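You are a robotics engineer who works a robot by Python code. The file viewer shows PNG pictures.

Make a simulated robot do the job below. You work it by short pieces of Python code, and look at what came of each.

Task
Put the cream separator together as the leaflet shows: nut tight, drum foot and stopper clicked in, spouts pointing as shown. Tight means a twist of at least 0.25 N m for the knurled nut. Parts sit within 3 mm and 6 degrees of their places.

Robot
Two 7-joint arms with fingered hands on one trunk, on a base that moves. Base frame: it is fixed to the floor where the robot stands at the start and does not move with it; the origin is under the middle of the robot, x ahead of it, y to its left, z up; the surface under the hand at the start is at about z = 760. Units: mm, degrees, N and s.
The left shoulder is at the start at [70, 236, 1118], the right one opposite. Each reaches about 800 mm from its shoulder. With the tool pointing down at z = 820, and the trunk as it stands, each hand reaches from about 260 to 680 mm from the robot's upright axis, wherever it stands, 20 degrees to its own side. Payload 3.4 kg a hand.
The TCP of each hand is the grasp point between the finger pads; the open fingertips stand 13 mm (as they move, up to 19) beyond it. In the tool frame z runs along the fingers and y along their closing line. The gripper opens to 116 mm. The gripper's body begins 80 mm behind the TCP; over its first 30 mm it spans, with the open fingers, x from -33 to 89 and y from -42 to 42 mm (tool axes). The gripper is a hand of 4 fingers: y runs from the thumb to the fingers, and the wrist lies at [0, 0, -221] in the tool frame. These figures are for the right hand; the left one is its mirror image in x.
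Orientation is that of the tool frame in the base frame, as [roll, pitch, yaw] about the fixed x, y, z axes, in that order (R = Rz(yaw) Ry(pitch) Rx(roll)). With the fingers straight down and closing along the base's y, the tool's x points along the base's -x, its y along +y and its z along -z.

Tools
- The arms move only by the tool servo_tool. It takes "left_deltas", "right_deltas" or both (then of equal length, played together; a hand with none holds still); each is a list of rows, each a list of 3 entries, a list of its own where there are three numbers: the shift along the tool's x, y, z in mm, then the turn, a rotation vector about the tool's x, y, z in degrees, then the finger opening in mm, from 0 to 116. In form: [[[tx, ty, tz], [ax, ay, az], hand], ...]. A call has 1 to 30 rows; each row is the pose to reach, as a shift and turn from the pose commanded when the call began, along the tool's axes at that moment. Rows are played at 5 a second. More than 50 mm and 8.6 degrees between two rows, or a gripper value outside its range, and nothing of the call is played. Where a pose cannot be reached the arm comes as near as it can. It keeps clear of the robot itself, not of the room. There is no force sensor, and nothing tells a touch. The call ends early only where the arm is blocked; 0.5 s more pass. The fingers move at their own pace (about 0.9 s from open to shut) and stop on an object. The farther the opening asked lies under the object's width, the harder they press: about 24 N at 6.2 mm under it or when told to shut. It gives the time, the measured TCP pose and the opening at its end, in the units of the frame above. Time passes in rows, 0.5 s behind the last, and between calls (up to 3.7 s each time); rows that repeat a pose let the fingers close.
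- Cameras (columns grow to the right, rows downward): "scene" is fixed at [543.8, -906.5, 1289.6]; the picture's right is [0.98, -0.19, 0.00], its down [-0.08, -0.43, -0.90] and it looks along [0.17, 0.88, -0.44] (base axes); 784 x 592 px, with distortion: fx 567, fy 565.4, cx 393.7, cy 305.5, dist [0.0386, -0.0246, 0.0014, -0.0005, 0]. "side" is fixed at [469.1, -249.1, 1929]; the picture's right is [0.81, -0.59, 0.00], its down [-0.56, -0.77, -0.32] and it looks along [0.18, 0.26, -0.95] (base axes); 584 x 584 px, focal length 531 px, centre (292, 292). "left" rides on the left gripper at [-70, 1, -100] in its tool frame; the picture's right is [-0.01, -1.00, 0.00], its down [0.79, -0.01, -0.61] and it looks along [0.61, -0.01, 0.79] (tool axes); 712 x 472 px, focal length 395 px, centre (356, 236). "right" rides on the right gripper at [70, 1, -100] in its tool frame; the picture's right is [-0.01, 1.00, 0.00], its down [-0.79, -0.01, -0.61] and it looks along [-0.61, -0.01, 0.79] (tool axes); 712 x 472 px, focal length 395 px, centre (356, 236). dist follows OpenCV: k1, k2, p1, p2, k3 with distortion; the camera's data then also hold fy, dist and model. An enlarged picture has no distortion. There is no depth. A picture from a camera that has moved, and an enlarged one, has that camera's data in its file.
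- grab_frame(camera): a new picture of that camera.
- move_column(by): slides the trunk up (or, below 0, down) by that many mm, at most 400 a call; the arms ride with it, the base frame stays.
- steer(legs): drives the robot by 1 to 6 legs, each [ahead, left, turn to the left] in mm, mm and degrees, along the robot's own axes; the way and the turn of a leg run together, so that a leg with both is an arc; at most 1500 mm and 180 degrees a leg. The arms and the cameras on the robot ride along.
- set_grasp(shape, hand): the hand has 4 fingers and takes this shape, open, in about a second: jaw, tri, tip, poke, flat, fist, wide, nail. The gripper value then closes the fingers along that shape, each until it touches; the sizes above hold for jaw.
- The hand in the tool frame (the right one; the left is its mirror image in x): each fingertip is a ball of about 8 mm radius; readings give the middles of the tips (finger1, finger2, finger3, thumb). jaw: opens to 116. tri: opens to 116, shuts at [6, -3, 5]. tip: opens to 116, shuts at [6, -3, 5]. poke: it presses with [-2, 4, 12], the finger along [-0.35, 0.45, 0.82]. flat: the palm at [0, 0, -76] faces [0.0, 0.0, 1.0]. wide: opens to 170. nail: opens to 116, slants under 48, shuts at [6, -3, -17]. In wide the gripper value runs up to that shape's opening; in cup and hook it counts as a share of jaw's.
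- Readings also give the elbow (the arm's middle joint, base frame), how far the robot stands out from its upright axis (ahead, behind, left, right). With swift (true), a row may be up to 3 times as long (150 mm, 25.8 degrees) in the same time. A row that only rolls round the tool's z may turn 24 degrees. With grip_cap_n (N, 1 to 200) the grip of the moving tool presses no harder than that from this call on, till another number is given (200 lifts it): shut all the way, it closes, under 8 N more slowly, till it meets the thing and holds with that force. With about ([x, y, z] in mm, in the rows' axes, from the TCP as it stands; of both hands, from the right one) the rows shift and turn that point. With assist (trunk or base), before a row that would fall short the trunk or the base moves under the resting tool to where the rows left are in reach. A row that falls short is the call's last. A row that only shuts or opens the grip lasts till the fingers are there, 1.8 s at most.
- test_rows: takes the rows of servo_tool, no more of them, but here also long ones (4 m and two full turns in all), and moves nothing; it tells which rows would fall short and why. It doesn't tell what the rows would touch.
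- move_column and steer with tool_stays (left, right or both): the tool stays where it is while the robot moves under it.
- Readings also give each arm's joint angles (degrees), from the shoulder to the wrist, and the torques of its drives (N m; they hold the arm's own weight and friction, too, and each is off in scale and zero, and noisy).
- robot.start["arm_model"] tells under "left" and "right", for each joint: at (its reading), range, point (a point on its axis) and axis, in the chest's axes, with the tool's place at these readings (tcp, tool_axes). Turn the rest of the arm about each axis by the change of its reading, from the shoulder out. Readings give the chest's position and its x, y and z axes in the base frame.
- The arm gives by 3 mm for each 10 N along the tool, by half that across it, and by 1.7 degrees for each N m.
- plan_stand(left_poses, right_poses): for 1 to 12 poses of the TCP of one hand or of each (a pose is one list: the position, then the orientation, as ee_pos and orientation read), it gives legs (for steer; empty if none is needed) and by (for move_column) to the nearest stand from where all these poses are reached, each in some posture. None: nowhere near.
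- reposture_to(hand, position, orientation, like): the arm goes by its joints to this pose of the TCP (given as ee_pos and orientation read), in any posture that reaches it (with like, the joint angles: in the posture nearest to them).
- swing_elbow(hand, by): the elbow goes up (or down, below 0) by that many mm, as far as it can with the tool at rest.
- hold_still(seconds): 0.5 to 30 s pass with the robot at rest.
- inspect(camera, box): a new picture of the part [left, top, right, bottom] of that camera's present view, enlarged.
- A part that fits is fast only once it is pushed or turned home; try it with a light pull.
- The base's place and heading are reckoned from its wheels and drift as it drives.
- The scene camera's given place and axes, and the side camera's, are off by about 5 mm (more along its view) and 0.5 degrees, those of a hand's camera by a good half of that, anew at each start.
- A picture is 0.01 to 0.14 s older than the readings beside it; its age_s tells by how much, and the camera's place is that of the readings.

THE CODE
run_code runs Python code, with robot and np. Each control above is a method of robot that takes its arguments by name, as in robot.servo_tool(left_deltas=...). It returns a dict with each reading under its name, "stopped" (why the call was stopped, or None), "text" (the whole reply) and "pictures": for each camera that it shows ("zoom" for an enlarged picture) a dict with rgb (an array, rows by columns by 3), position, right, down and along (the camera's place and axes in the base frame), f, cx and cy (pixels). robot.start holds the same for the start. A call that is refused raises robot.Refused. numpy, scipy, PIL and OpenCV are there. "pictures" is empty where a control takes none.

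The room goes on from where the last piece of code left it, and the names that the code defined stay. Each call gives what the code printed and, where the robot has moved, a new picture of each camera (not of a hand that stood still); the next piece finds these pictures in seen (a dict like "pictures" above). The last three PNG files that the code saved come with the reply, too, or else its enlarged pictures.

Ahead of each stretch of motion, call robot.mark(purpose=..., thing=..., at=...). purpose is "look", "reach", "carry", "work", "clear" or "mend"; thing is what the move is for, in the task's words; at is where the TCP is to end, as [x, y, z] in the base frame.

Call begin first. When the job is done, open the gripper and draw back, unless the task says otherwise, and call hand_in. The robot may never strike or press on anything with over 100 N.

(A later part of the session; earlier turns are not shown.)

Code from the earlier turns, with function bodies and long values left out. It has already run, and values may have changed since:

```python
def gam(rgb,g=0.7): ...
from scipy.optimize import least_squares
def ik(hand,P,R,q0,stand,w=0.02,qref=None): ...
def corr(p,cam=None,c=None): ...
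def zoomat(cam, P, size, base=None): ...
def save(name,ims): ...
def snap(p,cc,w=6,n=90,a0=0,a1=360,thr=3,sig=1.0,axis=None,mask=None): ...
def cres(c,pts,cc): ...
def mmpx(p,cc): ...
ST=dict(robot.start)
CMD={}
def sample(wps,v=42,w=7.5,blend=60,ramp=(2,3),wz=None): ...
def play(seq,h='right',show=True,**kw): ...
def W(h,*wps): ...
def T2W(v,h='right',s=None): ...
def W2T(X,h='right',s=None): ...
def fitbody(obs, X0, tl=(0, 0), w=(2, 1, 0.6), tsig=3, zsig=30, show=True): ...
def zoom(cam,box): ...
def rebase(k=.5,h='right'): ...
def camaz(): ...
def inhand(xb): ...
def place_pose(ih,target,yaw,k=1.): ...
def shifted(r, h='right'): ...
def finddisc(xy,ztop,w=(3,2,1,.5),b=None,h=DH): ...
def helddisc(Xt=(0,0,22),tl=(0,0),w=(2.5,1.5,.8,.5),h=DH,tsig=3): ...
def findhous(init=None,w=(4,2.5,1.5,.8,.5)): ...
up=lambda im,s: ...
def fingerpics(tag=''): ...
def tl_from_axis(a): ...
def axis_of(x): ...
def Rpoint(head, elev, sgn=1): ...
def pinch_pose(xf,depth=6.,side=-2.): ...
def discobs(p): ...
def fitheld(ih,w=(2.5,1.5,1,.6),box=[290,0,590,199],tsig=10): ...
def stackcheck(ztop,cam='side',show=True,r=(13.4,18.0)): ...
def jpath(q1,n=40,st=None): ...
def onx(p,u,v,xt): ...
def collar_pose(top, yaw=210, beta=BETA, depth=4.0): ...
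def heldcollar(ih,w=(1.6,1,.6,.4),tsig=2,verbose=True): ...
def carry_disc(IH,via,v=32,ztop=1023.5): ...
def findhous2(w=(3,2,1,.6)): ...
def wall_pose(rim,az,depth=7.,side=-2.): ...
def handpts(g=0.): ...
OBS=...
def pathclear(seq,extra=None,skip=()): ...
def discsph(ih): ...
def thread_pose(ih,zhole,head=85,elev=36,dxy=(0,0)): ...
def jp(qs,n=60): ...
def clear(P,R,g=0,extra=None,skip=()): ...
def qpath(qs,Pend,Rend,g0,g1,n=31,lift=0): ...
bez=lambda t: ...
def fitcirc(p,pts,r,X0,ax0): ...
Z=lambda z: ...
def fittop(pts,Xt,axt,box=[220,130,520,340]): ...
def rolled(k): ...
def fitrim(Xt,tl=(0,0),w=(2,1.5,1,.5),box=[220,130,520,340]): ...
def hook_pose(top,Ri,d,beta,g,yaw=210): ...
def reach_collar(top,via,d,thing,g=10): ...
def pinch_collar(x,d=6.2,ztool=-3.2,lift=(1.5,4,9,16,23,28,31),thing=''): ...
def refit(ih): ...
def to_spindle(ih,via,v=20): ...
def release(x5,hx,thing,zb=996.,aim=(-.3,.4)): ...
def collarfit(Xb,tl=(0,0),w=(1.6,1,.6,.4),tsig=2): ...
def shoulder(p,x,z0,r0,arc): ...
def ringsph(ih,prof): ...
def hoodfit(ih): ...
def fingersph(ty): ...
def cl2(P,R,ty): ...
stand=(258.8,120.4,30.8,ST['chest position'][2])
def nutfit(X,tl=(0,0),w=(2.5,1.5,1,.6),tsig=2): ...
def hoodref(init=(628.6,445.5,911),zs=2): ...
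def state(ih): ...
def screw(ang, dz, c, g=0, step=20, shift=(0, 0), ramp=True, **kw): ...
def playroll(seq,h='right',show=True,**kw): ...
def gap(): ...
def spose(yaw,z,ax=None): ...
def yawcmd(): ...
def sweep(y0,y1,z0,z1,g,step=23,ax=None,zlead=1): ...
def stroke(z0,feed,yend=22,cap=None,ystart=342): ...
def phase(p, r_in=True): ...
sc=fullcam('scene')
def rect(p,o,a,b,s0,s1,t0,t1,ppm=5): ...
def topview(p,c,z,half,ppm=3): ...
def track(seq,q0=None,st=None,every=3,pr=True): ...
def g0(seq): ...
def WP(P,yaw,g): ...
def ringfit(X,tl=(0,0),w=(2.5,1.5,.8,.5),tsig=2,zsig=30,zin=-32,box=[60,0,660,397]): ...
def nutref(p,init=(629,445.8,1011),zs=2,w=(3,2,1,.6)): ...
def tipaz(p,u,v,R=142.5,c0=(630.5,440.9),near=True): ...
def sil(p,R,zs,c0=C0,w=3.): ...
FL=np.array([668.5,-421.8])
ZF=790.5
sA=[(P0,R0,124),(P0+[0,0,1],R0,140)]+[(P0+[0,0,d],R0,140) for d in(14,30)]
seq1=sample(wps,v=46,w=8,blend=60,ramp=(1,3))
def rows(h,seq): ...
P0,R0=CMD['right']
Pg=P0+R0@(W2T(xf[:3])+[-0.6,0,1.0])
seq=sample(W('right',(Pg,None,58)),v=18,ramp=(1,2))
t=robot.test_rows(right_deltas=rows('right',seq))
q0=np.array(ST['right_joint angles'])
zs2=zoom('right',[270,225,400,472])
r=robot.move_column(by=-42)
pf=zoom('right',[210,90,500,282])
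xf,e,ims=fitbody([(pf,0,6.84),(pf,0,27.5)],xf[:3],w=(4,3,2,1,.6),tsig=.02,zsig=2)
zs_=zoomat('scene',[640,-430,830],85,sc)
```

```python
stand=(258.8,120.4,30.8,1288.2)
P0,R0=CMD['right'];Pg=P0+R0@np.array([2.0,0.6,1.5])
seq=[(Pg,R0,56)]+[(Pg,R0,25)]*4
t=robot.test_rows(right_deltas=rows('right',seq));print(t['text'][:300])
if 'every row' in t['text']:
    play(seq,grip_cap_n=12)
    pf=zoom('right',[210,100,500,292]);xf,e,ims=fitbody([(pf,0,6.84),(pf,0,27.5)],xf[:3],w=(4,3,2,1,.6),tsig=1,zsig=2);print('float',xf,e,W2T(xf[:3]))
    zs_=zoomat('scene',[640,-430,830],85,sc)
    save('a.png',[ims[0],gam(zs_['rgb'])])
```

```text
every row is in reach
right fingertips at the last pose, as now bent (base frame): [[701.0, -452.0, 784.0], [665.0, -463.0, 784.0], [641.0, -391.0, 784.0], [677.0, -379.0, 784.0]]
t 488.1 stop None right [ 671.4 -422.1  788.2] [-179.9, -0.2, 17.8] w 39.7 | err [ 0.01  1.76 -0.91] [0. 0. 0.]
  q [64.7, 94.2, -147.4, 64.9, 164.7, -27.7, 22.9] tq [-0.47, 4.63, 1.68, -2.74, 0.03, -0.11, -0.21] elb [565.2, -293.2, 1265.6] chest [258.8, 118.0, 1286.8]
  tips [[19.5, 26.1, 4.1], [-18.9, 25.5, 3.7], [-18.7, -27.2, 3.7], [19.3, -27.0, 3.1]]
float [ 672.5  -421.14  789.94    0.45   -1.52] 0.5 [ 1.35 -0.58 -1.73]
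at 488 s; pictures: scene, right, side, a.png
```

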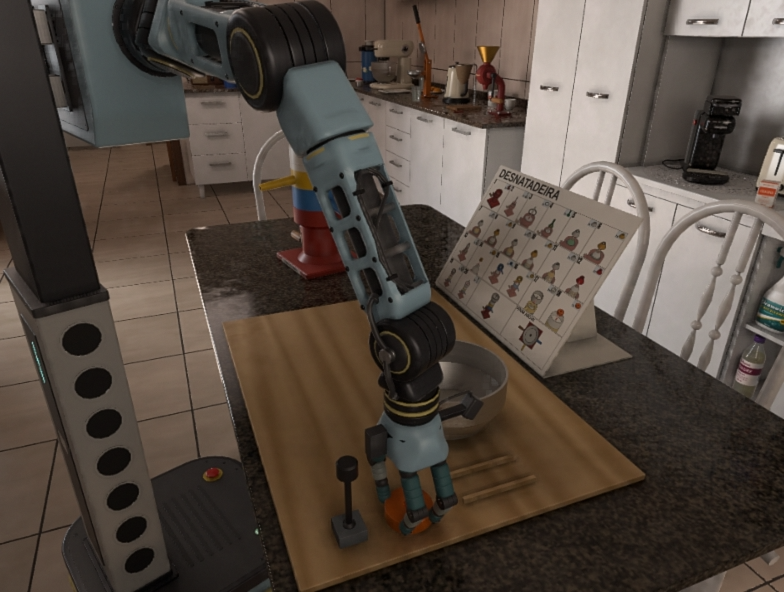

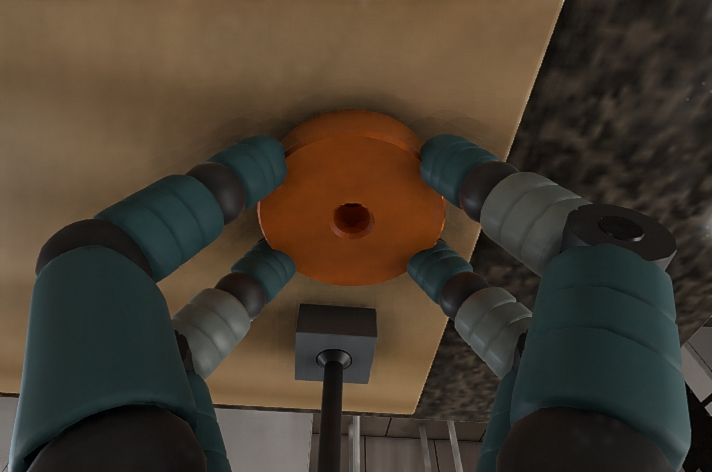

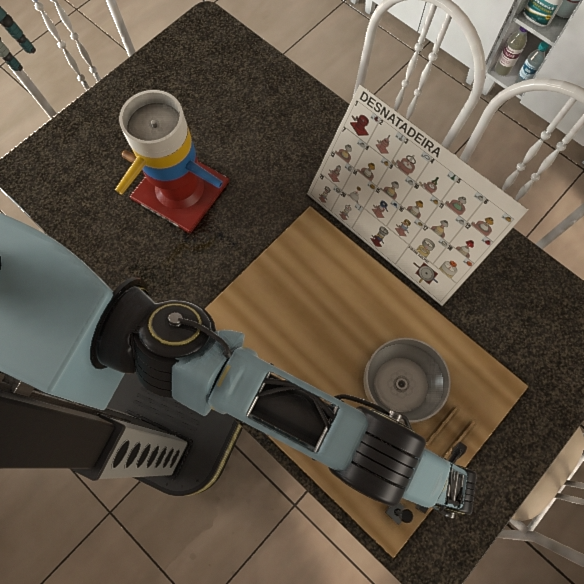

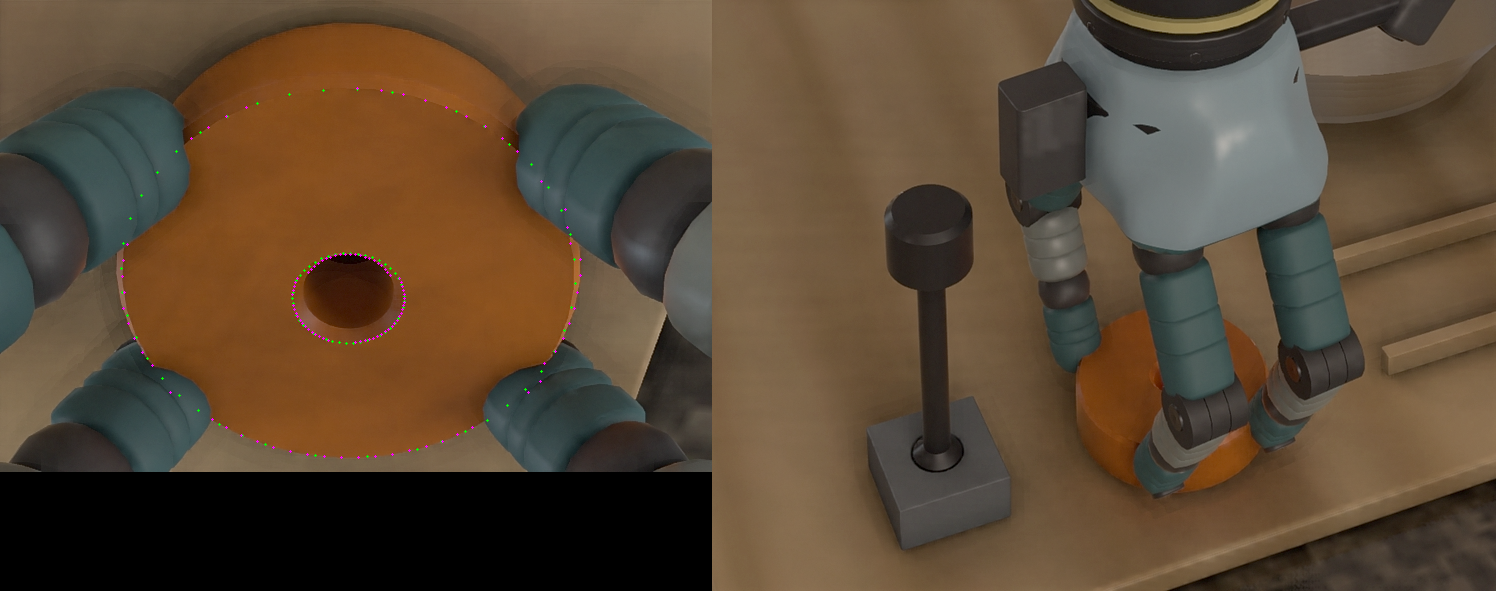

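```python
OBS.pop('float',None)
ihf=(W2T(xf[:3]),np.array([0,0,-1.]))
yp=80;HX3=np.array([629.2,445.4]);P0,R0=CMD['right']
Pa,Ra=place_pose(ihf,[*HX3,1092],yp);Pb,Rb=place_pose(ihf,[*HX3,1060],yp)
s0=[(P0+[0,0,d],R0,25) for d in(1.5,4,9,18)]
wps=[s0[-1],WP([675,-415,880],20,25),WP([735,-200,915],35,25),WP([750,20,965],48,25),WP([725,210,1050],62,25),WP([672,345,1092],74,25),(Pa+[0,0,2],Ra,25)]
seq=sample(wps,v=44,w=7.5,blend=60,ramp=(1,3))
ex=ringsph(ihf,[(0,28.5),(-20,28.5)])
seq2=[(Pa+[0,0,2]+(Pb-Pa-[0,0,2])*k,Ra,25) for k in(.2,.55,.85,1)]
print(len(s0+seq+seq2),pathclear(seq,ex));q=track(s0+seq+seq2)
t=robot.test_rows(right_deltas=rows('right',(s0+seq)[:30]));print(t['text'][:300])
```

```text
33 {'table': (35.9, 0), 'hous': (19.6, 21), 'bowl': (17.8, 3), 'stop': (34.2, 0), 'holder': (31.0, 0)}
0 [ 671. -424.  791.] [  62.   95. -144.   66.  161.  -28.   26.] 5.0 [ 563. -293. 1271.]
3 [ 671. -424.  807.] [  60.   98. -138.   67.  155.  -30.   29.] 0.0 [ 553. -298. 1280.]
6 [ 688. -369.  887.] [  41.  115. -104.   91.  122.  -34.   54.] 0.0 [ 516. -305. 1352.]
9 [ 722. -248.  907.] [ 33. 114. -85. 109.  99. -39.  81.] 0.0 [ 532. -296. 1362.]
12 [ 740. -125.  932.] [ 35. 106. -71. 120.  84. -54. 100.] 0.0 [ 559. -292. 1333.]
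15 [747.  -1. 961.] [ 42.  86. -62. 122.  77. -76. 111.] 0.0 [ 611. -261. 1265.]
18 [ 737.  116. 1008.] [ 54.  62. -61. 118.  75. -95. 117.] 0.0 [ 667. -180. 1212.]
21 [ 715.  232. 1056.] [  66.   38.  -64.  106.   74. -105.  118.] 0.0 [ 699.  -64. 1206.]
24 [ 671.  347. 1088.] [  75.   14.  -68.   87.   73. -107.  114.] 0.0 [ 686.   53. 1228.]
27 [ 634.  434. 1092.] [  80.   -6.  -70.   63.   71. -103.  107.] 0.0 [ 638.  136. 1252.]
30 [ 630.  444. 1074.] [  79.   -8.  -72.   60.   70. -101.  105.] 0.0 [ 630.  143. 1246.]
32 [ 630.  444. 1058.] [  77.   -8.  -73.   60.   70. -100.  105.] 0.0 [ 630.  142. 1239.]
worst margin (np.float64(3.0), 3, 0) max err 5.0
every row is in reach
right fingertips at the last pose, as now bent (base frame): [[655.0, 462.0, 1084.0], [647.0, 425.0, 1084.0], [596.0, 434.0, 1084.0], [603.0, 471.0, 1085.0]]
at 488 s; pictures: scene, side
```

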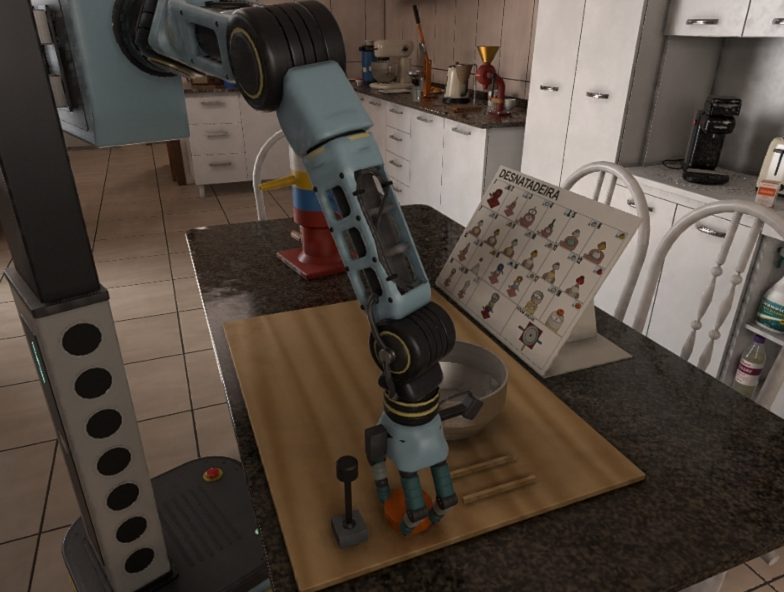

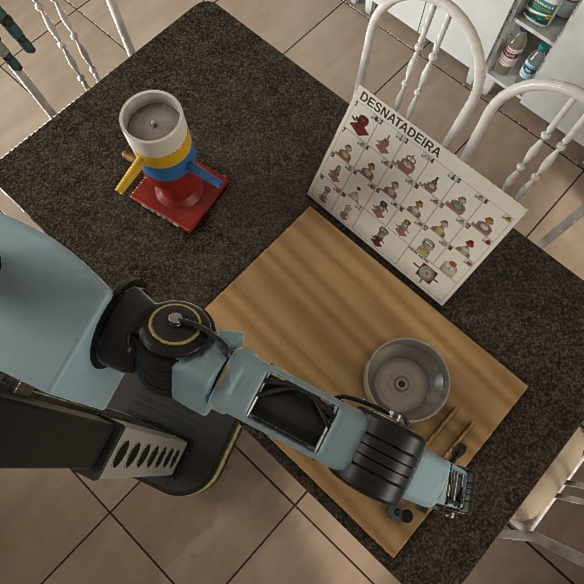

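```python
def floatfit(X,tl=(0,0),tsig=1,w=(2.5,1.5,1,.6)):
    pf=zoom('right',[210,100,500,292]);A=camaz();x,e,ims=fitbody([(pf,0,6.84,(A+20,A+340)),(pf,0,27.4,(A-40,A+40)),(pf,0,27.4,(A+145,A+215)),(pf,-20,27.6,(A-35,A+35)) ][:3],X,tl,w=w,tsig=tsig,zsig=5);ih=inhand(x);print('float',x,e,'in tool',ih[0],ih[1]*100);return x,ih,ims
robot.mark(purpose='carry',thing='float',at=[629.7,444.2,1038])
s0=[(P0+[0,0,d],R0,25) for d in(1.5,4,9,18,28)]
play(s0)
x1,ih1,ims=floatfit(T2W(ihf[0]))
if abs(ih1[0][2]-ihf[0][2])<1.2:
    wps=[s0[-1],WP([675,-415,895],20,25),WP([735,-200,928],35,25),WP([750,20,970],48,25),WP([725,210,1050],62,25),WP([672,345,1092],74,25),(Pa+[0,0,2],Ra,25)]
    seq=sample(wps,v=44,w=7.5,blend=60,ramp=(2,3));print(len(seq+seq2),pathclear(seq,ex))
    play(seq+seq2)
    x1,ih1,ims=floatfit(T2W(ih1[0]))
    A=camaz();pc_=zoom('right',[130,0,580,298]);xc,e,im2=fitbody([(pc_,0,55.6,(A+30,A+330)),(pc_,0,61.7,(A+30,A+330))],[*HX3,1051],w=(3,2,1,.6),tsig=.02,zsig=3);print('chamber',xc,e,'off',x1[:2]-xc[:2],'float top above rim',x1[2]-xc[2])
    zs_=zoomat('scene',[630,440,1060],40,sc)
    save('a.png',[ims[0],im2[0]]);save('b.png',up(gam(zs_['rgb']),2))
```

```text
t 490.1 stop None right [ 670.  -421.4  817.1] [-179.9, -0.2, 17.8] w 39.7 | err [-1.39  2.46 -0.01] [0. 0. 0.]
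  q [58.4, 102.0, -132.6, 70.8, 146.6, -29.9, 34.2] tq [-0.33, 6.53, 2.43, -2.99, 0.04, -0.11, -0.33] elb [540.2, -305.4, 1290.6] chest [258.7, 117.9, 1286.7]
  tips [[19.5, 26.1, 4.1], [-18.9, 25.5, 3.7], [-18.7, -27.2, 3.7], [19.3, -27.0, 3.1]]
float [ 671.06 -420.44  818.64    0.57   -1.02] 0.16 in tool [ 1.31 -0.59 -1.54] [ -1.65   0.23 -99.99]
29 {'table': (39.2, 0), 'hous': (19.5, 21), 'bowl': (32.7, 3), 'stop': (33.5, 0), 'holder': (32.5, 0)}
t 497.5 stop None right [ 626.7  446.7 1053.6] [179.8, 0.2, 79.9] w 38.2 | err [-2.83  2.73 -4.67] [-0.23 -0.16 -0.1 ]
  q [80.4, -7.7, -77.8, 60.3, 74.7, -96.8, 106.8] tq [12.91, -1.82, 6.39, 1.27, 0.03, -0.09, -0.24] elb [632.0, 141.9, 1248.3] chest [259.1, 120.7, 1286.6]
  tips [[19.5, 26.1, 4.1], [-18.5, 23.8, 3.4], [-18.7, -27.2, 3.7], [19.1, -26.4, 3.6]]
float [ 626.37  448.64 1054.77   -0.46   -0.04] 0.18 in tool [ 1.85 -0.66 -1.18] [   0.43    0.14 -100.  ]
chamber [ 629.24  445.44 1051.02   -0.     -0.  ] 0.25 off [-2.87  3.19] float top above rim 3.754736291347399
at 498 s; pictures: scene, right, side, a.png, b.png
```

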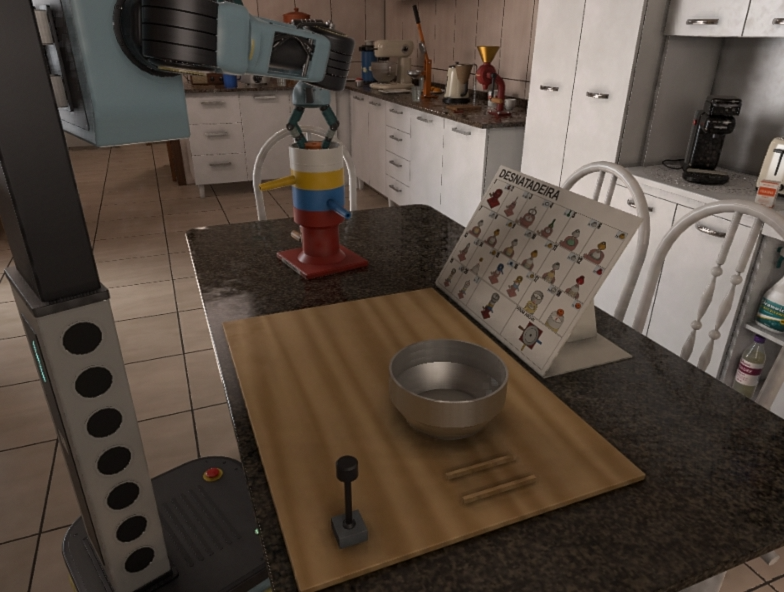

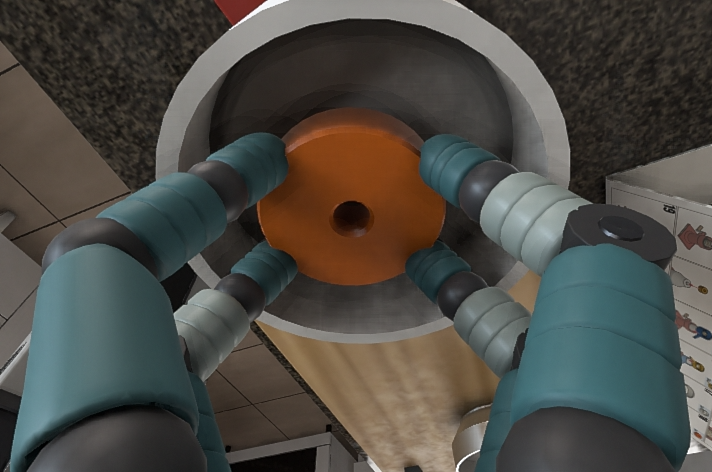

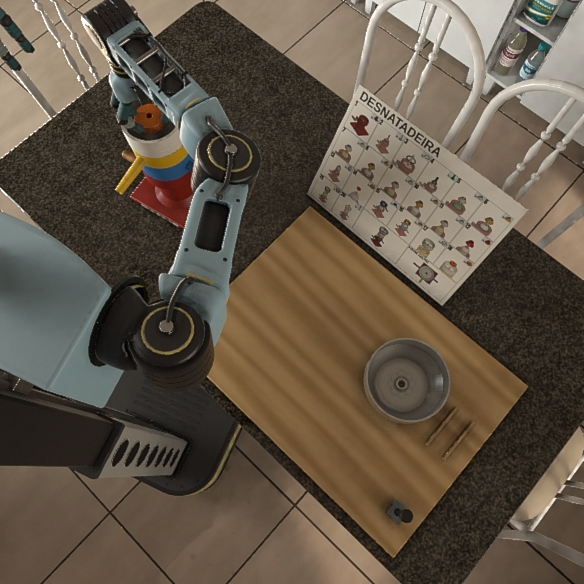

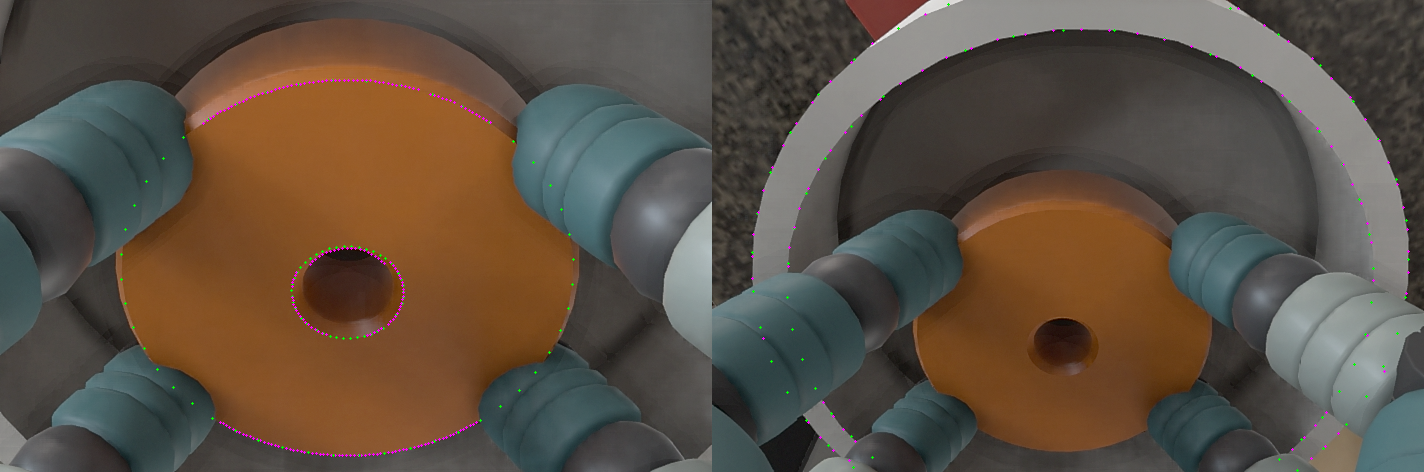

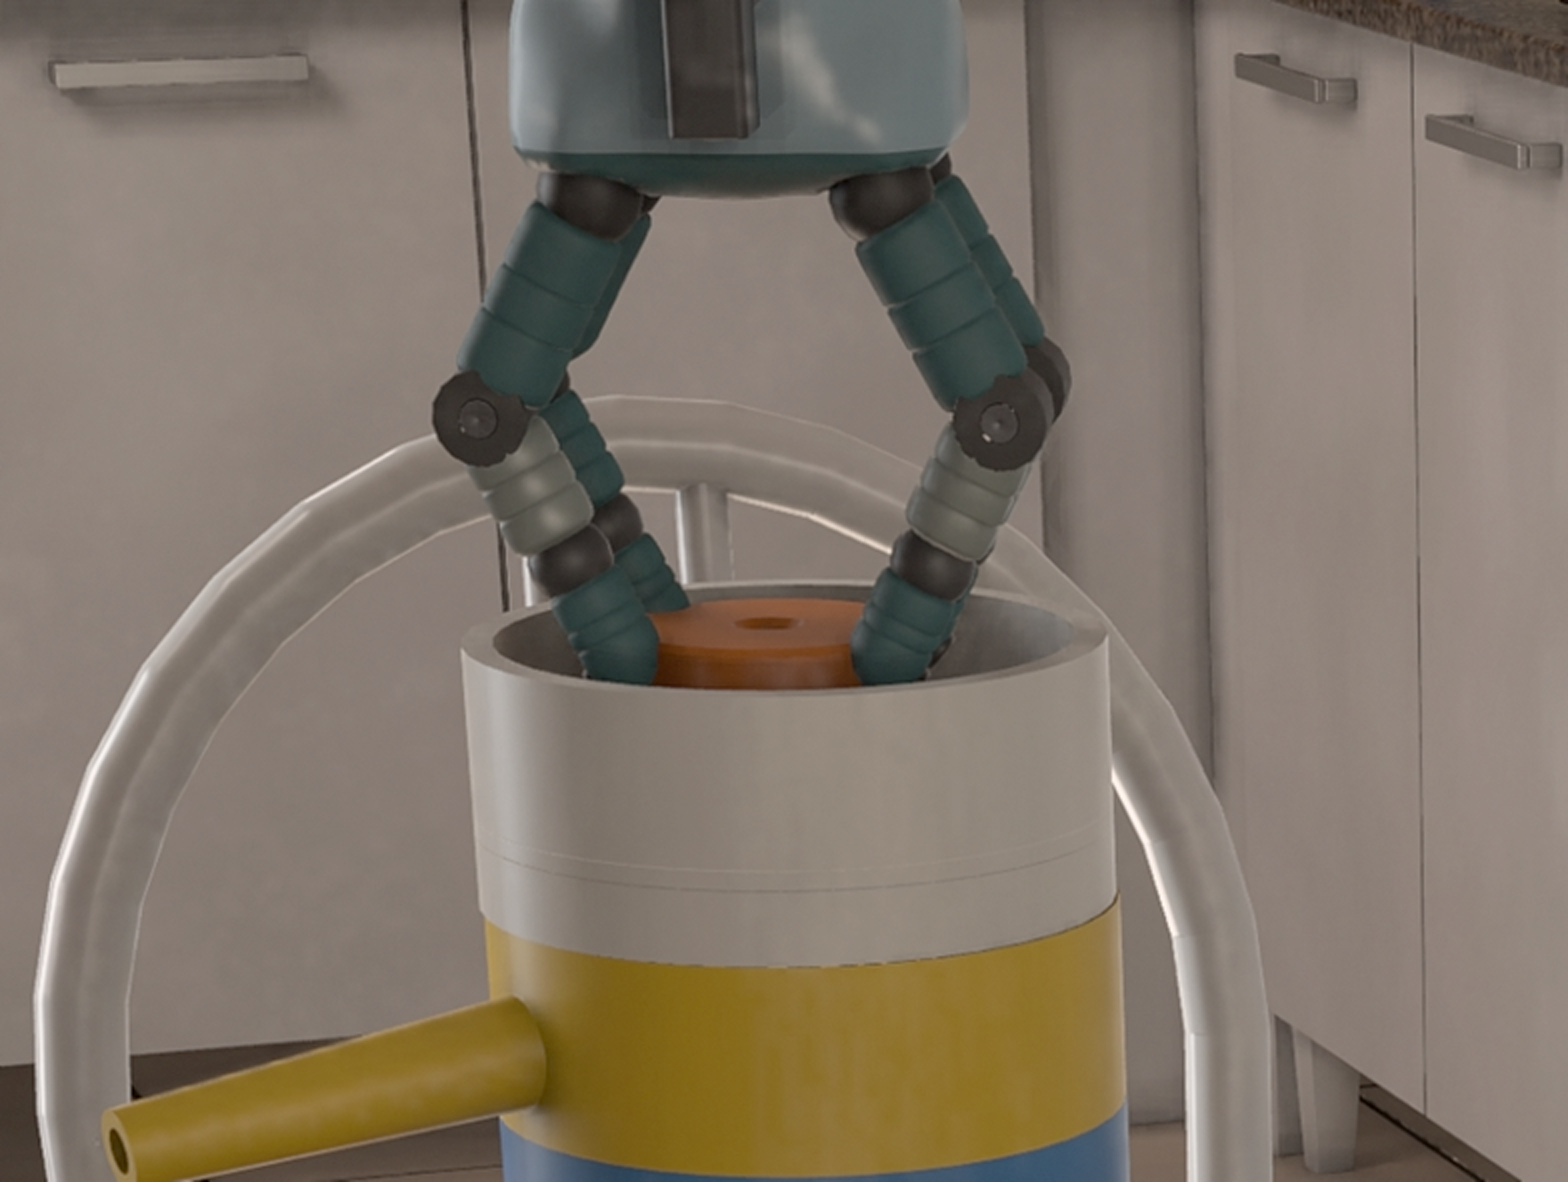

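```python
rebase(.9)
P0,R0=CMD['right'];P1=P0+[3.05,-2.25,0]
seq=[(P0+[1.5,-1.1,1.0],R0,25),(P1+[0,0,0.8],R0,25)]+[(P1+[0,0,-d],R0,25) for d in(1.5,4.5,8.5,12,14.2)]
play(seq)
x1,ih1,ims=floatfit(T2W(ih1[0]))
A=camaz();pc_=zoom('right',[100,0,610,338]);xc,e,im2=fitbody([(pc_,0,55.6,(A+30,A+330)),(pc_,0,61.7,(A+30,A+330))],[*HX3,1051],w=(3,2,1,.6),tsig=.02,zsig=3);print('chamber',xc,e,'off',x1[:2]-xc[:2],'float top above rim',x1[2]-xc[2])
zs_=zoomat('scene',[630,440,1040],40,sc)
for n,R,zs in [('blue hi',61.7,np.arange(940,957,2)),('yel hi',61.7,np.arange(992,998,1)),('ch lo',61.7,np.arange(1005,1020,2)),('ch hi',61.7,np.arange(1035,1048,2))]: print(n,sil(zs_,R,zs))
save('a.png',[ims[0],im2[0]]);save('b.png',gam(zs_['rgb']))
```

```text
t 499.6 stop None right [ 629.8  444.3 1040.6] [179.8, 0.2, 79.9] w 38.2 | err [-0.23  0.12  0.73] [-0.02 -0.02 -0.01]
  q [78.9, -7.0, -78.4, 60.7, 73.7, -95.7, 106.4] tq [13.16, -2.0, 5.95, 1.41, 0.07, -0.12, -0.24] elb [633.9, 135.9, 1243.5] chest [259.1, 120.7, 1286.6]
  tips [[19.5, 26.1, 4.1], [-18.5, 23.8, 3.4], [-18.7, -27.2, 3.7], [19.1, -26.4, 3.6]]
float [ 629.48  446.27 1041.77   -0.26    0.  ] 0.18 in tool [ 1.88 -0.66 -1.18] [   0.1     0.28 -100.  ]
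chamber [ 629.38  445.59 1051.49   -0.     -0.  ] 0.33 off [0.1  0.68] float top above rim -9.718420311234468
blue hi (np.float64(0.65), np.float64(61.8))
yel hi (np.float64(0.57), np.float64(61.78))
ch lo (np.float64(-0.18), np.float64(61.78))
ch hi (np.float64(-0.18), np.float64(61.78))
at 500 s; pictures: scene, right, side, a.png, b.png
```

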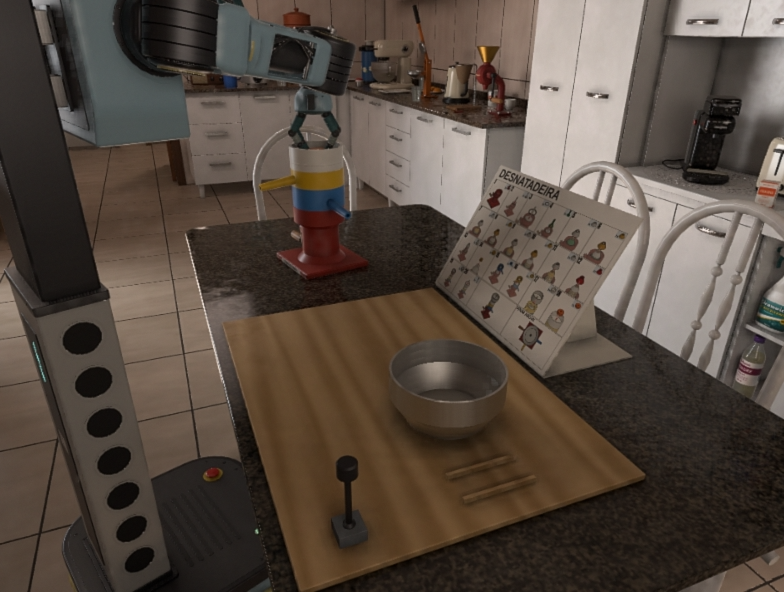

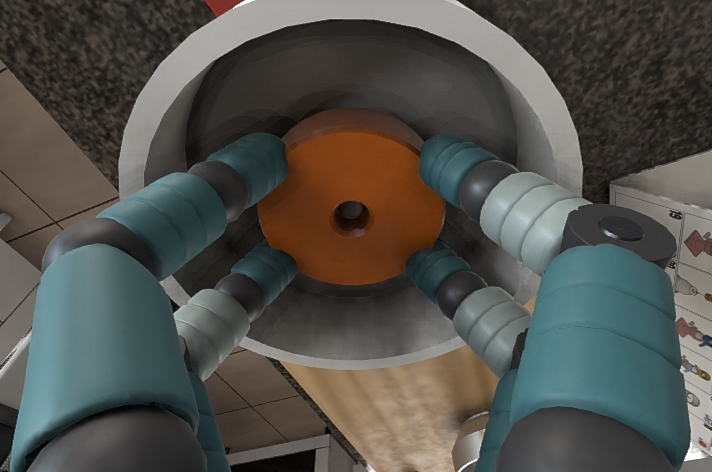

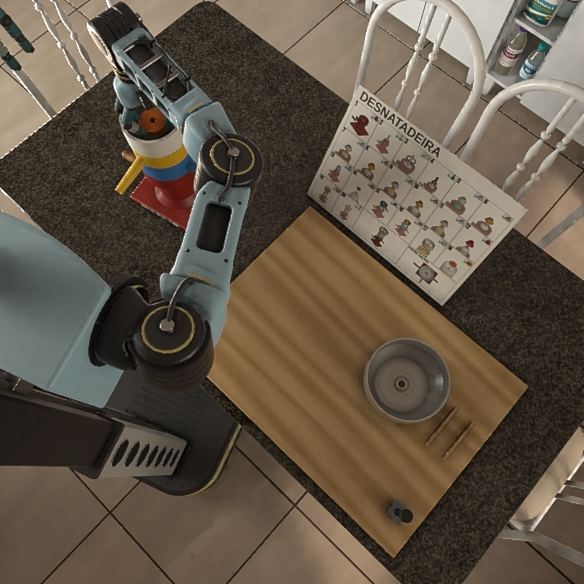

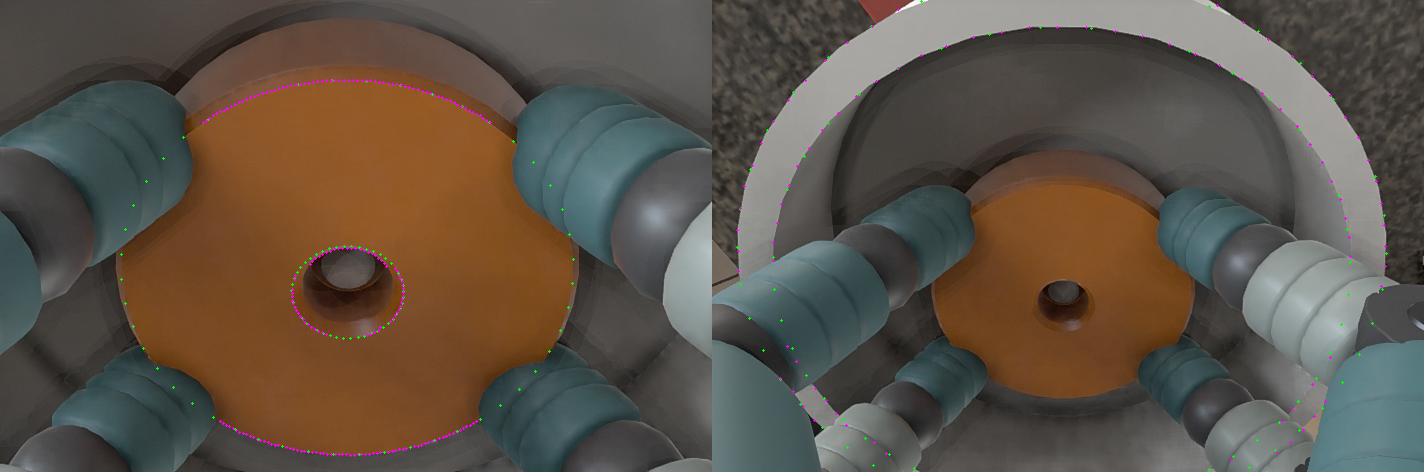

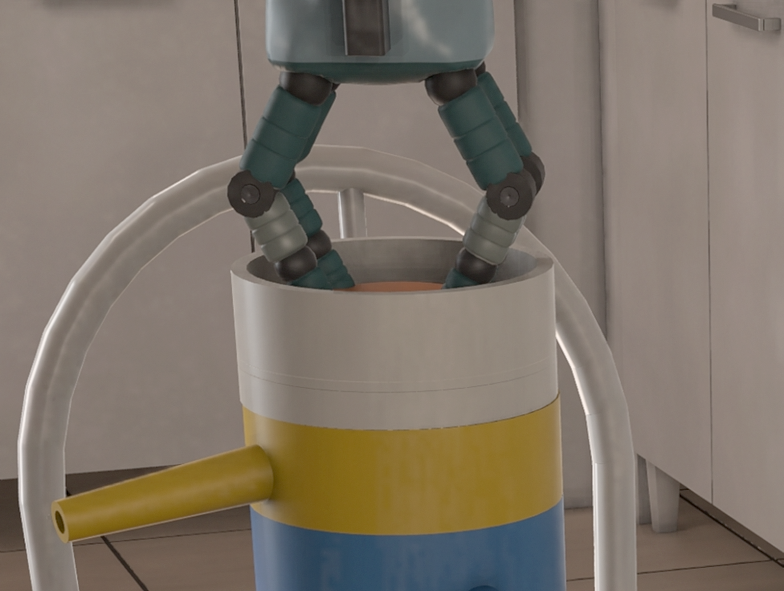

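```python
BW=np.array([766.,-242.5]);ZW=853.6;yw=80
P0,R0=CMD['right']
sA=[(P0+[0,0,-.6],R0,44),(P0+[0,0,-.6],R0,52),(P0+[0,0,3],R0,52)]+[(P0+[0,0,d],R0,52) for d in(16,38)]
wps=[sA[-1],WP(P0+[8,-25,54],yw,56),WP([715,230,1050],yw,80),WP([755,0,965],yw,100),WP([*BW,ZW+62],yw,108),WP([*BW,ZW+35],yw,108)]
seq1=sample(wps,v=46,w=8,blend=60,ramp=(1,3))
print(len(seq1),pathclear(seq1));q=track(sA+seq1+[WP([*BW,ZW-24],yw,108)])
t=robot.test_rows(right_deltas=rows('right',(sA+seq1+[WP([*BW,ZW-24],yw,108)])[-30:]));print(t['text'][:300])
```

```text
19 {'hous': (14.8, 2), 'bowl': (18.6, 18)}
0 [ 630.  444. 1039.] [ 79.  -7. -79.  59.  74. -95. 106.] 0.0 [ 631.  141. 1242.]
3 [ 630.  444. 1056.] [ 80.  -8. -78.  59.  75. -97. 106.] 0.0 [ 632.  141. 1249.]
6 [ 652.  384. 1085.] [  80.    7.  -74.   79.   77. -102.  110.] 0.0 [ 675.   85. 1249.]
9 [ 701.  264. 1058.] [  74.   33.  -73.  102.   78. -101.  106.] 0.0 [ 706.  -37. 1228.]
12 [ 730.  142. 1017.] [ 66.  59. -72. 117.  78. -93.  96.] 0.0 [ 683. -159. 1230.]
15 [751.  19. 973.] [ 58.  83. -75. 121.  78. -78.  80.] 0.0 [ 624. -250. 1262.]
18 [ 760. -109.  943.] [ 54. 101. -82. 117.  83. -63.  59.] 0.0 [ 563. -293. 1306.]
21 [ 765. -226.  914.] [ 52. 108. -91. 104.  93. -52.  35.] 0.0 [ 537. -303. 1322.]
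24 [ 766. -242.  830.] [ 48.  96. -99.  90.  96. -39.  31.] 0.0 [ 576. -287. 1285.]
worst margin (np.float64(12.9), 6, 7) max err 0.0
every row is in reach
right fingertips at the last pose, as now bent (base frame): [[797.0, -227.0, 826.0], [788.0, -264.0, 826.0], [738.0, -255.0, 826.0], [746.0, -218.0, 826.0]]
at 500 s; pictures: scene, side
```

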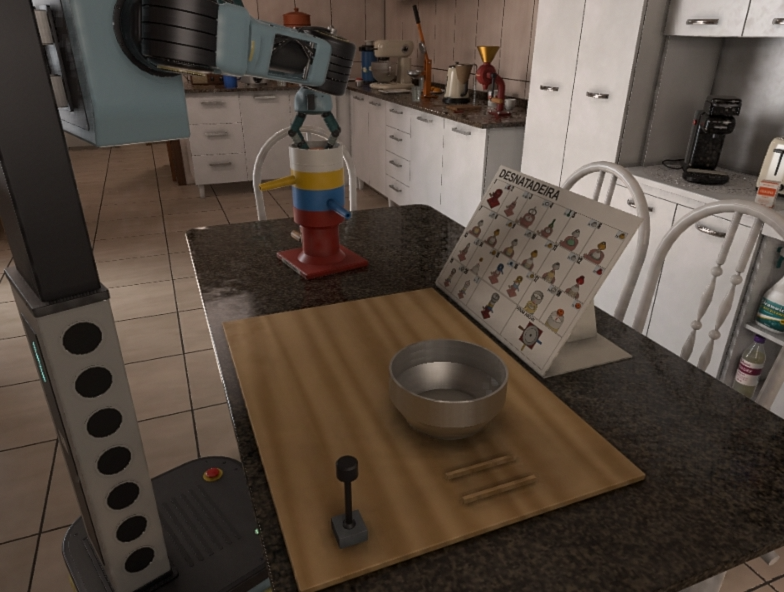

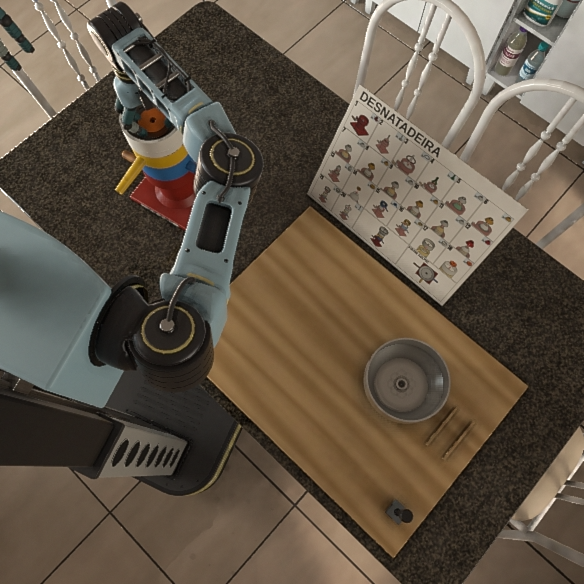

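```python
robot.mark(purpose='clear',thing='float',at=(P0+[0,0,38]).tolist())
play(sA,show=True)
A=camaz();pc_=zoom('right',[160,0,550,258]);xc,e,im2=fitbody([(pc_,0,55.6,(A+45,A+315)),(pc_,0,61.7,(A+45,A+315))],[*HX3,1051],w=(3,2,1,.6),tsig=.02,zsig=3)
x1,e1,ims=fitbody([(pc_,0,6.9,(A+20,A+340)),(pc_,0,27.75,(A-60,A+60)),(pc_,0,27.75,(A+135,A+225))],xc[:3]+[0,0,-12.3],w=(2,1,.6),tsig=1,zsig=3)
print('chamber',xc,e,'float',x1,e1,'rel',x1[:3]-xc[:3])
ok=abs(x1[2]-xc[2]+12.3)<2.5 and np.hypot(*(x1[:2]-xc[:2]))<2
save('a.png',[ims[0],im2[0]])
if ok:
    wps=W('right',(P0+[8,-25,58],yw,56),([715,230,1055],yw,80),([755,0,965],yw,100),([*BW,ZW+62],yw,108),([*BW,ZW+35],yw,108))
    seq1=sample(wps,v=46,w=8,blend=60,ramp=(1,3));print(pathclear(seq1))
    robot.mark(purpose='reach',thing='bowl',at=[*BW,ZW-24])
    play(seq1)
    A=camaz();pb=zoom('right',[80,0,630,365]);xw,e,im5=fitbody([(pb,0,81.25,(A+65,A+295)),(pb,0,84.8,(A+65,A+295))],[*BW,ZW],w=(4,2.5,1.5,1,.6),tsig=.02,zsig=3);print('bowl',xw,e,W2T(xw[:3]))
    save('b.png',up(im5[0],2))
```

```text
t 501.9 stop None right [ 627.9  445.4 1077.5] [179.8, 0.2, 79.9] w 52.2 | err [-2.13  1.22 -0.37] [-0.02 -0.02 -0.01]
  q [82.1, -7.2, -75.4, 61.4, 75.2, -99.6, 107.0] tq [13.63, -2.26, 6.03, 0.86, 0.1, -0.2, -0.31] elb [634.2, 141.0, 1259.0] chest [259.0, 120.7, 1286.6]
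  tips [[18.6, 33.6, 5.2], [-19.7, 34.0, 4.5], [-19.0, -33.6, 4.3], [18.1, -34.3, 5.2]]
chamber [ 628.95  446.96 1050.69   -0.     -0.  ] 0.34 float [ 628.36  446.94 1037.84    0.32   -0.51] 0.15 rel [ -0.59  -0.02 -12.84]
{'hous': (18.3, 2), 'bowl': (18.6, 18)}
t 506.9 stop None right [ 768.4 -240.1  888.9] [-179.8, 0.2, 80.1] w 109.8 | err [2.4 2.4 0.3] [-0.16  0.23  0.1 ]
  q [48.5, 105.2, -91.3, 99.0, 95.2, -47.6, 32.4] tq [1.94, 7.97, 5.78, -0.49, 0.03, -0.2, -0.27] elb [549.6, -300.2, 1314.7] chest [258.7, 118.0, 1285.9]
  tips [[18.7, 61.9, 4.8], [-19.3, 61.4, 4.4], [-18.6, -61.9, 4.8], [18.2, -62.1, 4.6]]
bowl [ 767.04 -243.69  852.87   -0.      0.  ] 0.59 [-3.65 -0.6  36.05]
at 507 s; pictures: scene, right, side, a.png, b.png
```

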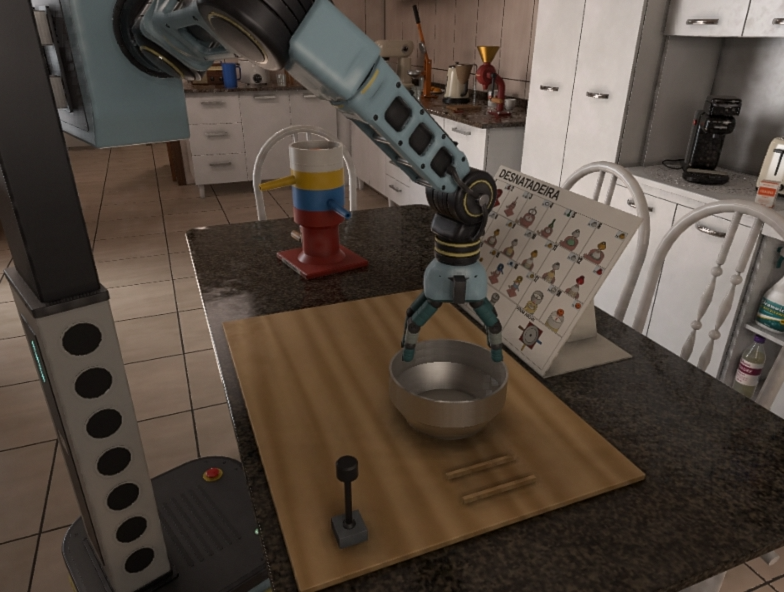

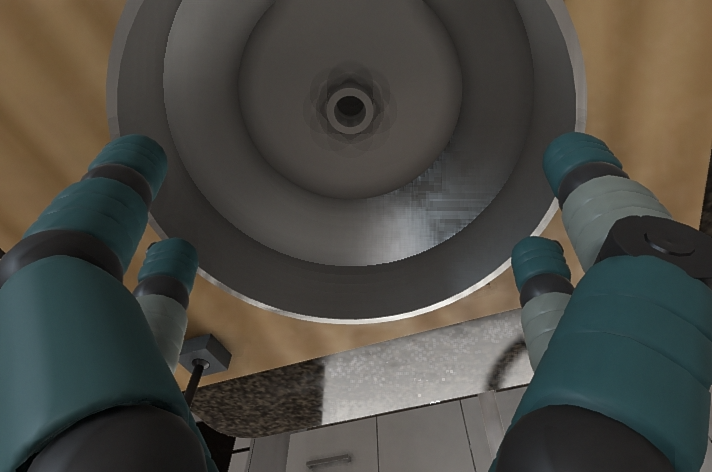

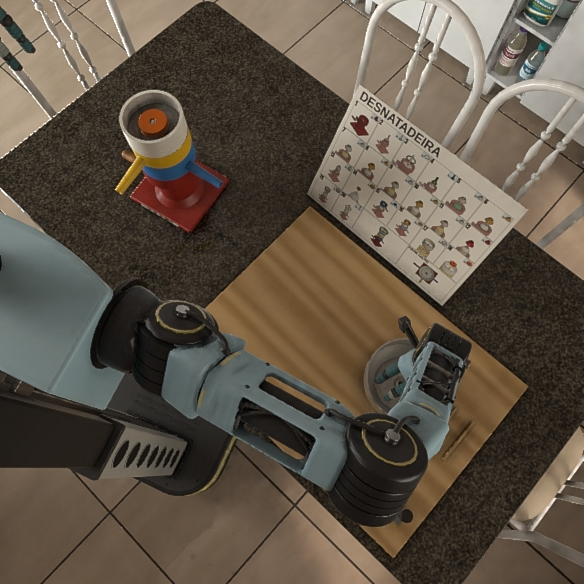

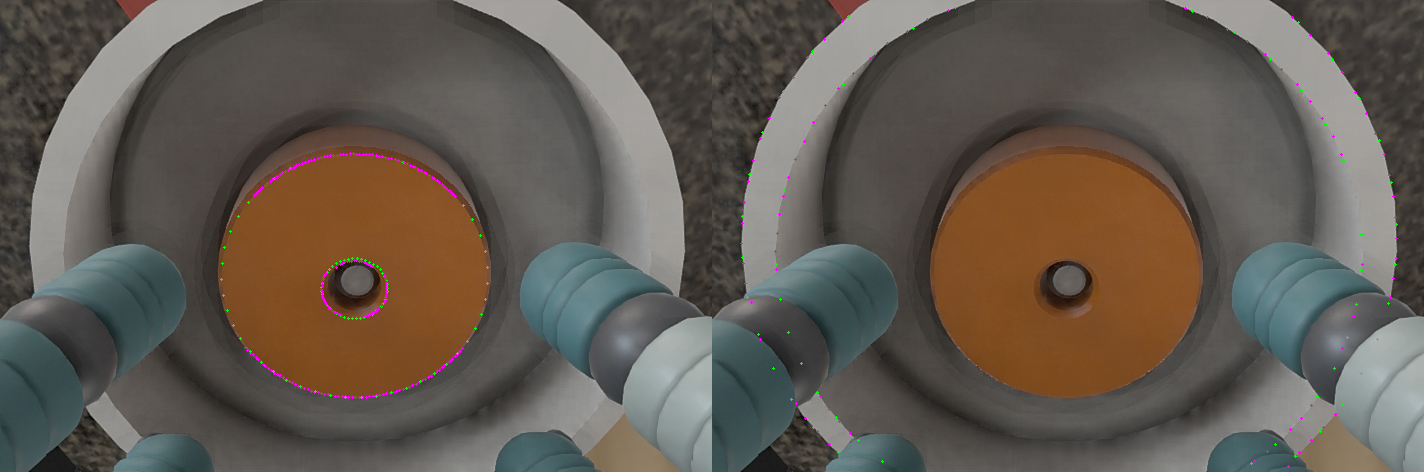

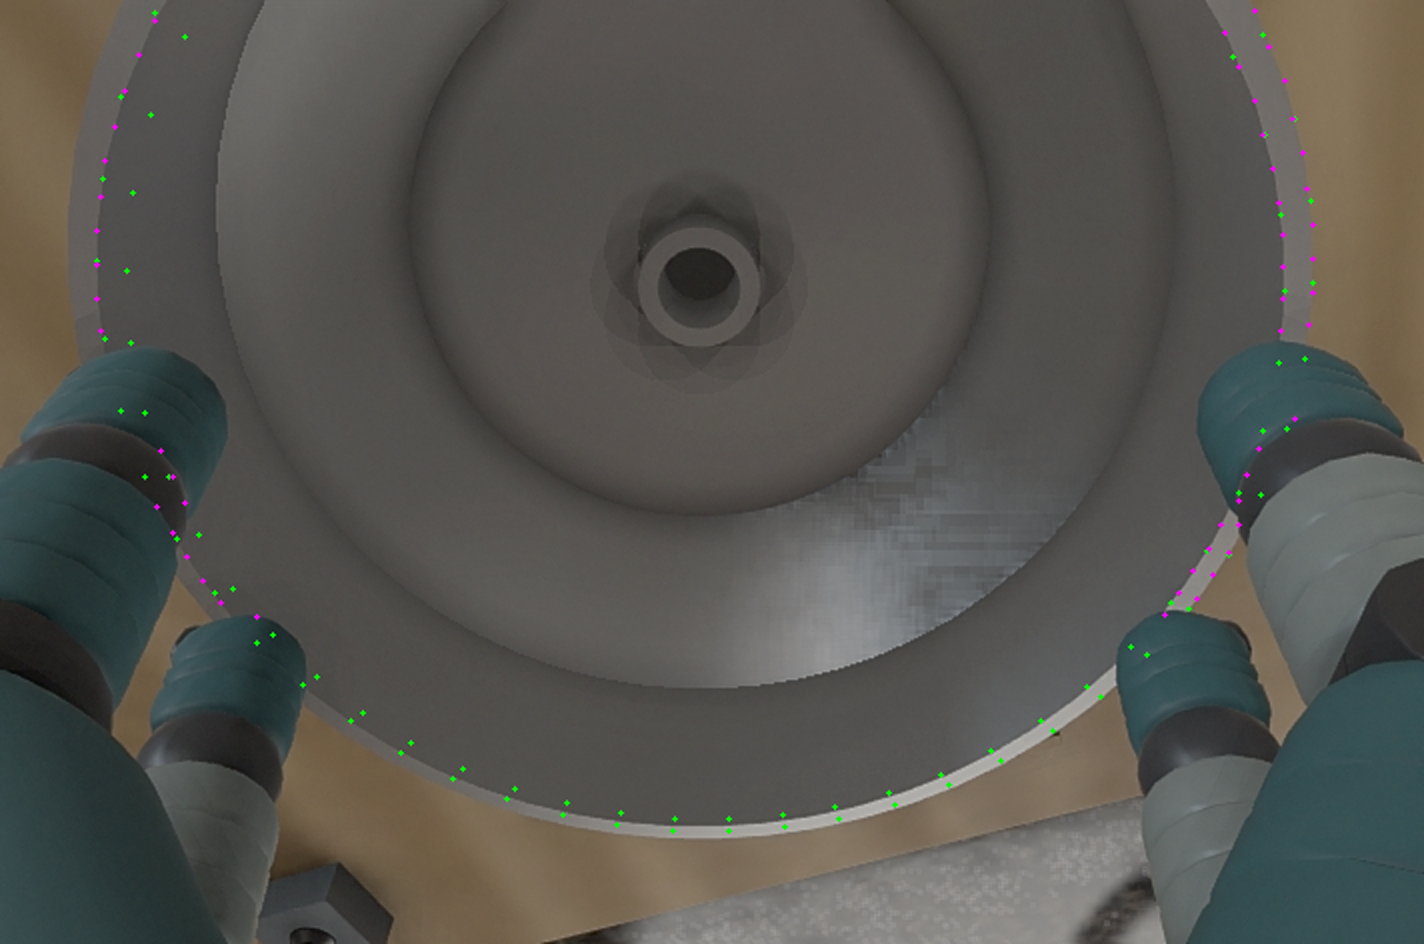

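```python
init=T2W(np.array([-2.5,-2.3,33.5]))
xw,e,im5=fitbody([(pb,0,81.25,(A-115,A+115)),(pb,0,84.8,(A-115,A+115))],init,w=(1.5,1,.6),tsig=.02,zsig=10);print('bowl',xw,e,W2T(xw[:3]))
c=corr(pb)
def fitzr(p,pts,x,z0,r0):
    s=least_squares(lambda y:cres(corr(p),np.array(pts,float),(x[0],x[1],y[0],y[1])),[z0,r0]);return np.round(s.x-[x[2],0],2),np.round(abs(s.fun).max(),2)
def snapzr(p,x,z,r,arc,w=(2,1,.6)):
    y=np.array([x[2]+z,r])
    for wm in w:
        cc=(x[0],x[1],y[0],y[1]);q=corr(p);snap(p,(0,0,0,1),n=1);pts=snap(p,cc,w=max(2.5,wm/mmpx(p,cc)),n=72,a0=arc[0],a1=arc[1])
        s=least_squares(lambda y:cres(q,pts,(x[0],x[1],y[0],y[1])),y,loss='cauchy');y=s.x
    return np.round(y-[x[2],0],2),len(pts),np.round(np.median(abs(s.fun)),2)
for nm,pts,z0,r0 in [('knee',[(217,200),(710,688),(1173,215),(265,0),(1128,0),(400,565)],817,81),('floor',[(410,220),(700,516),(990,220),(503,0),(888,0)],783,58),('boss o',[(638,288),(760,288),(699,228),(699,347)],790,12),('boss i',[(658,288),(740,288),(699,248),(699,328)],790,8)]:
    print(nm,fitzr(pb,np.array(pts)/2,xw,z0,r0))
pz=zoom('right',[305,65,395,145])
save('a.png',[im5[0],gam(pz['rgb'])])
```

```text
bowl [ 765.41 -241.94  855.8     0.      0.  ] 0.1 [-2.21 -2.52 33.12]
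knee (array([-43.82,  82.38]), np.float64(3.83))
floor (array([-76.96,  58.77]), np.float64(0.96))
boss o (array([-66.6 ,  11.95]), np.float64(0.25))
boss i (array([-66.98,   8.05]), np.float64(0.22))
at 507 s; pictures: a.png
```

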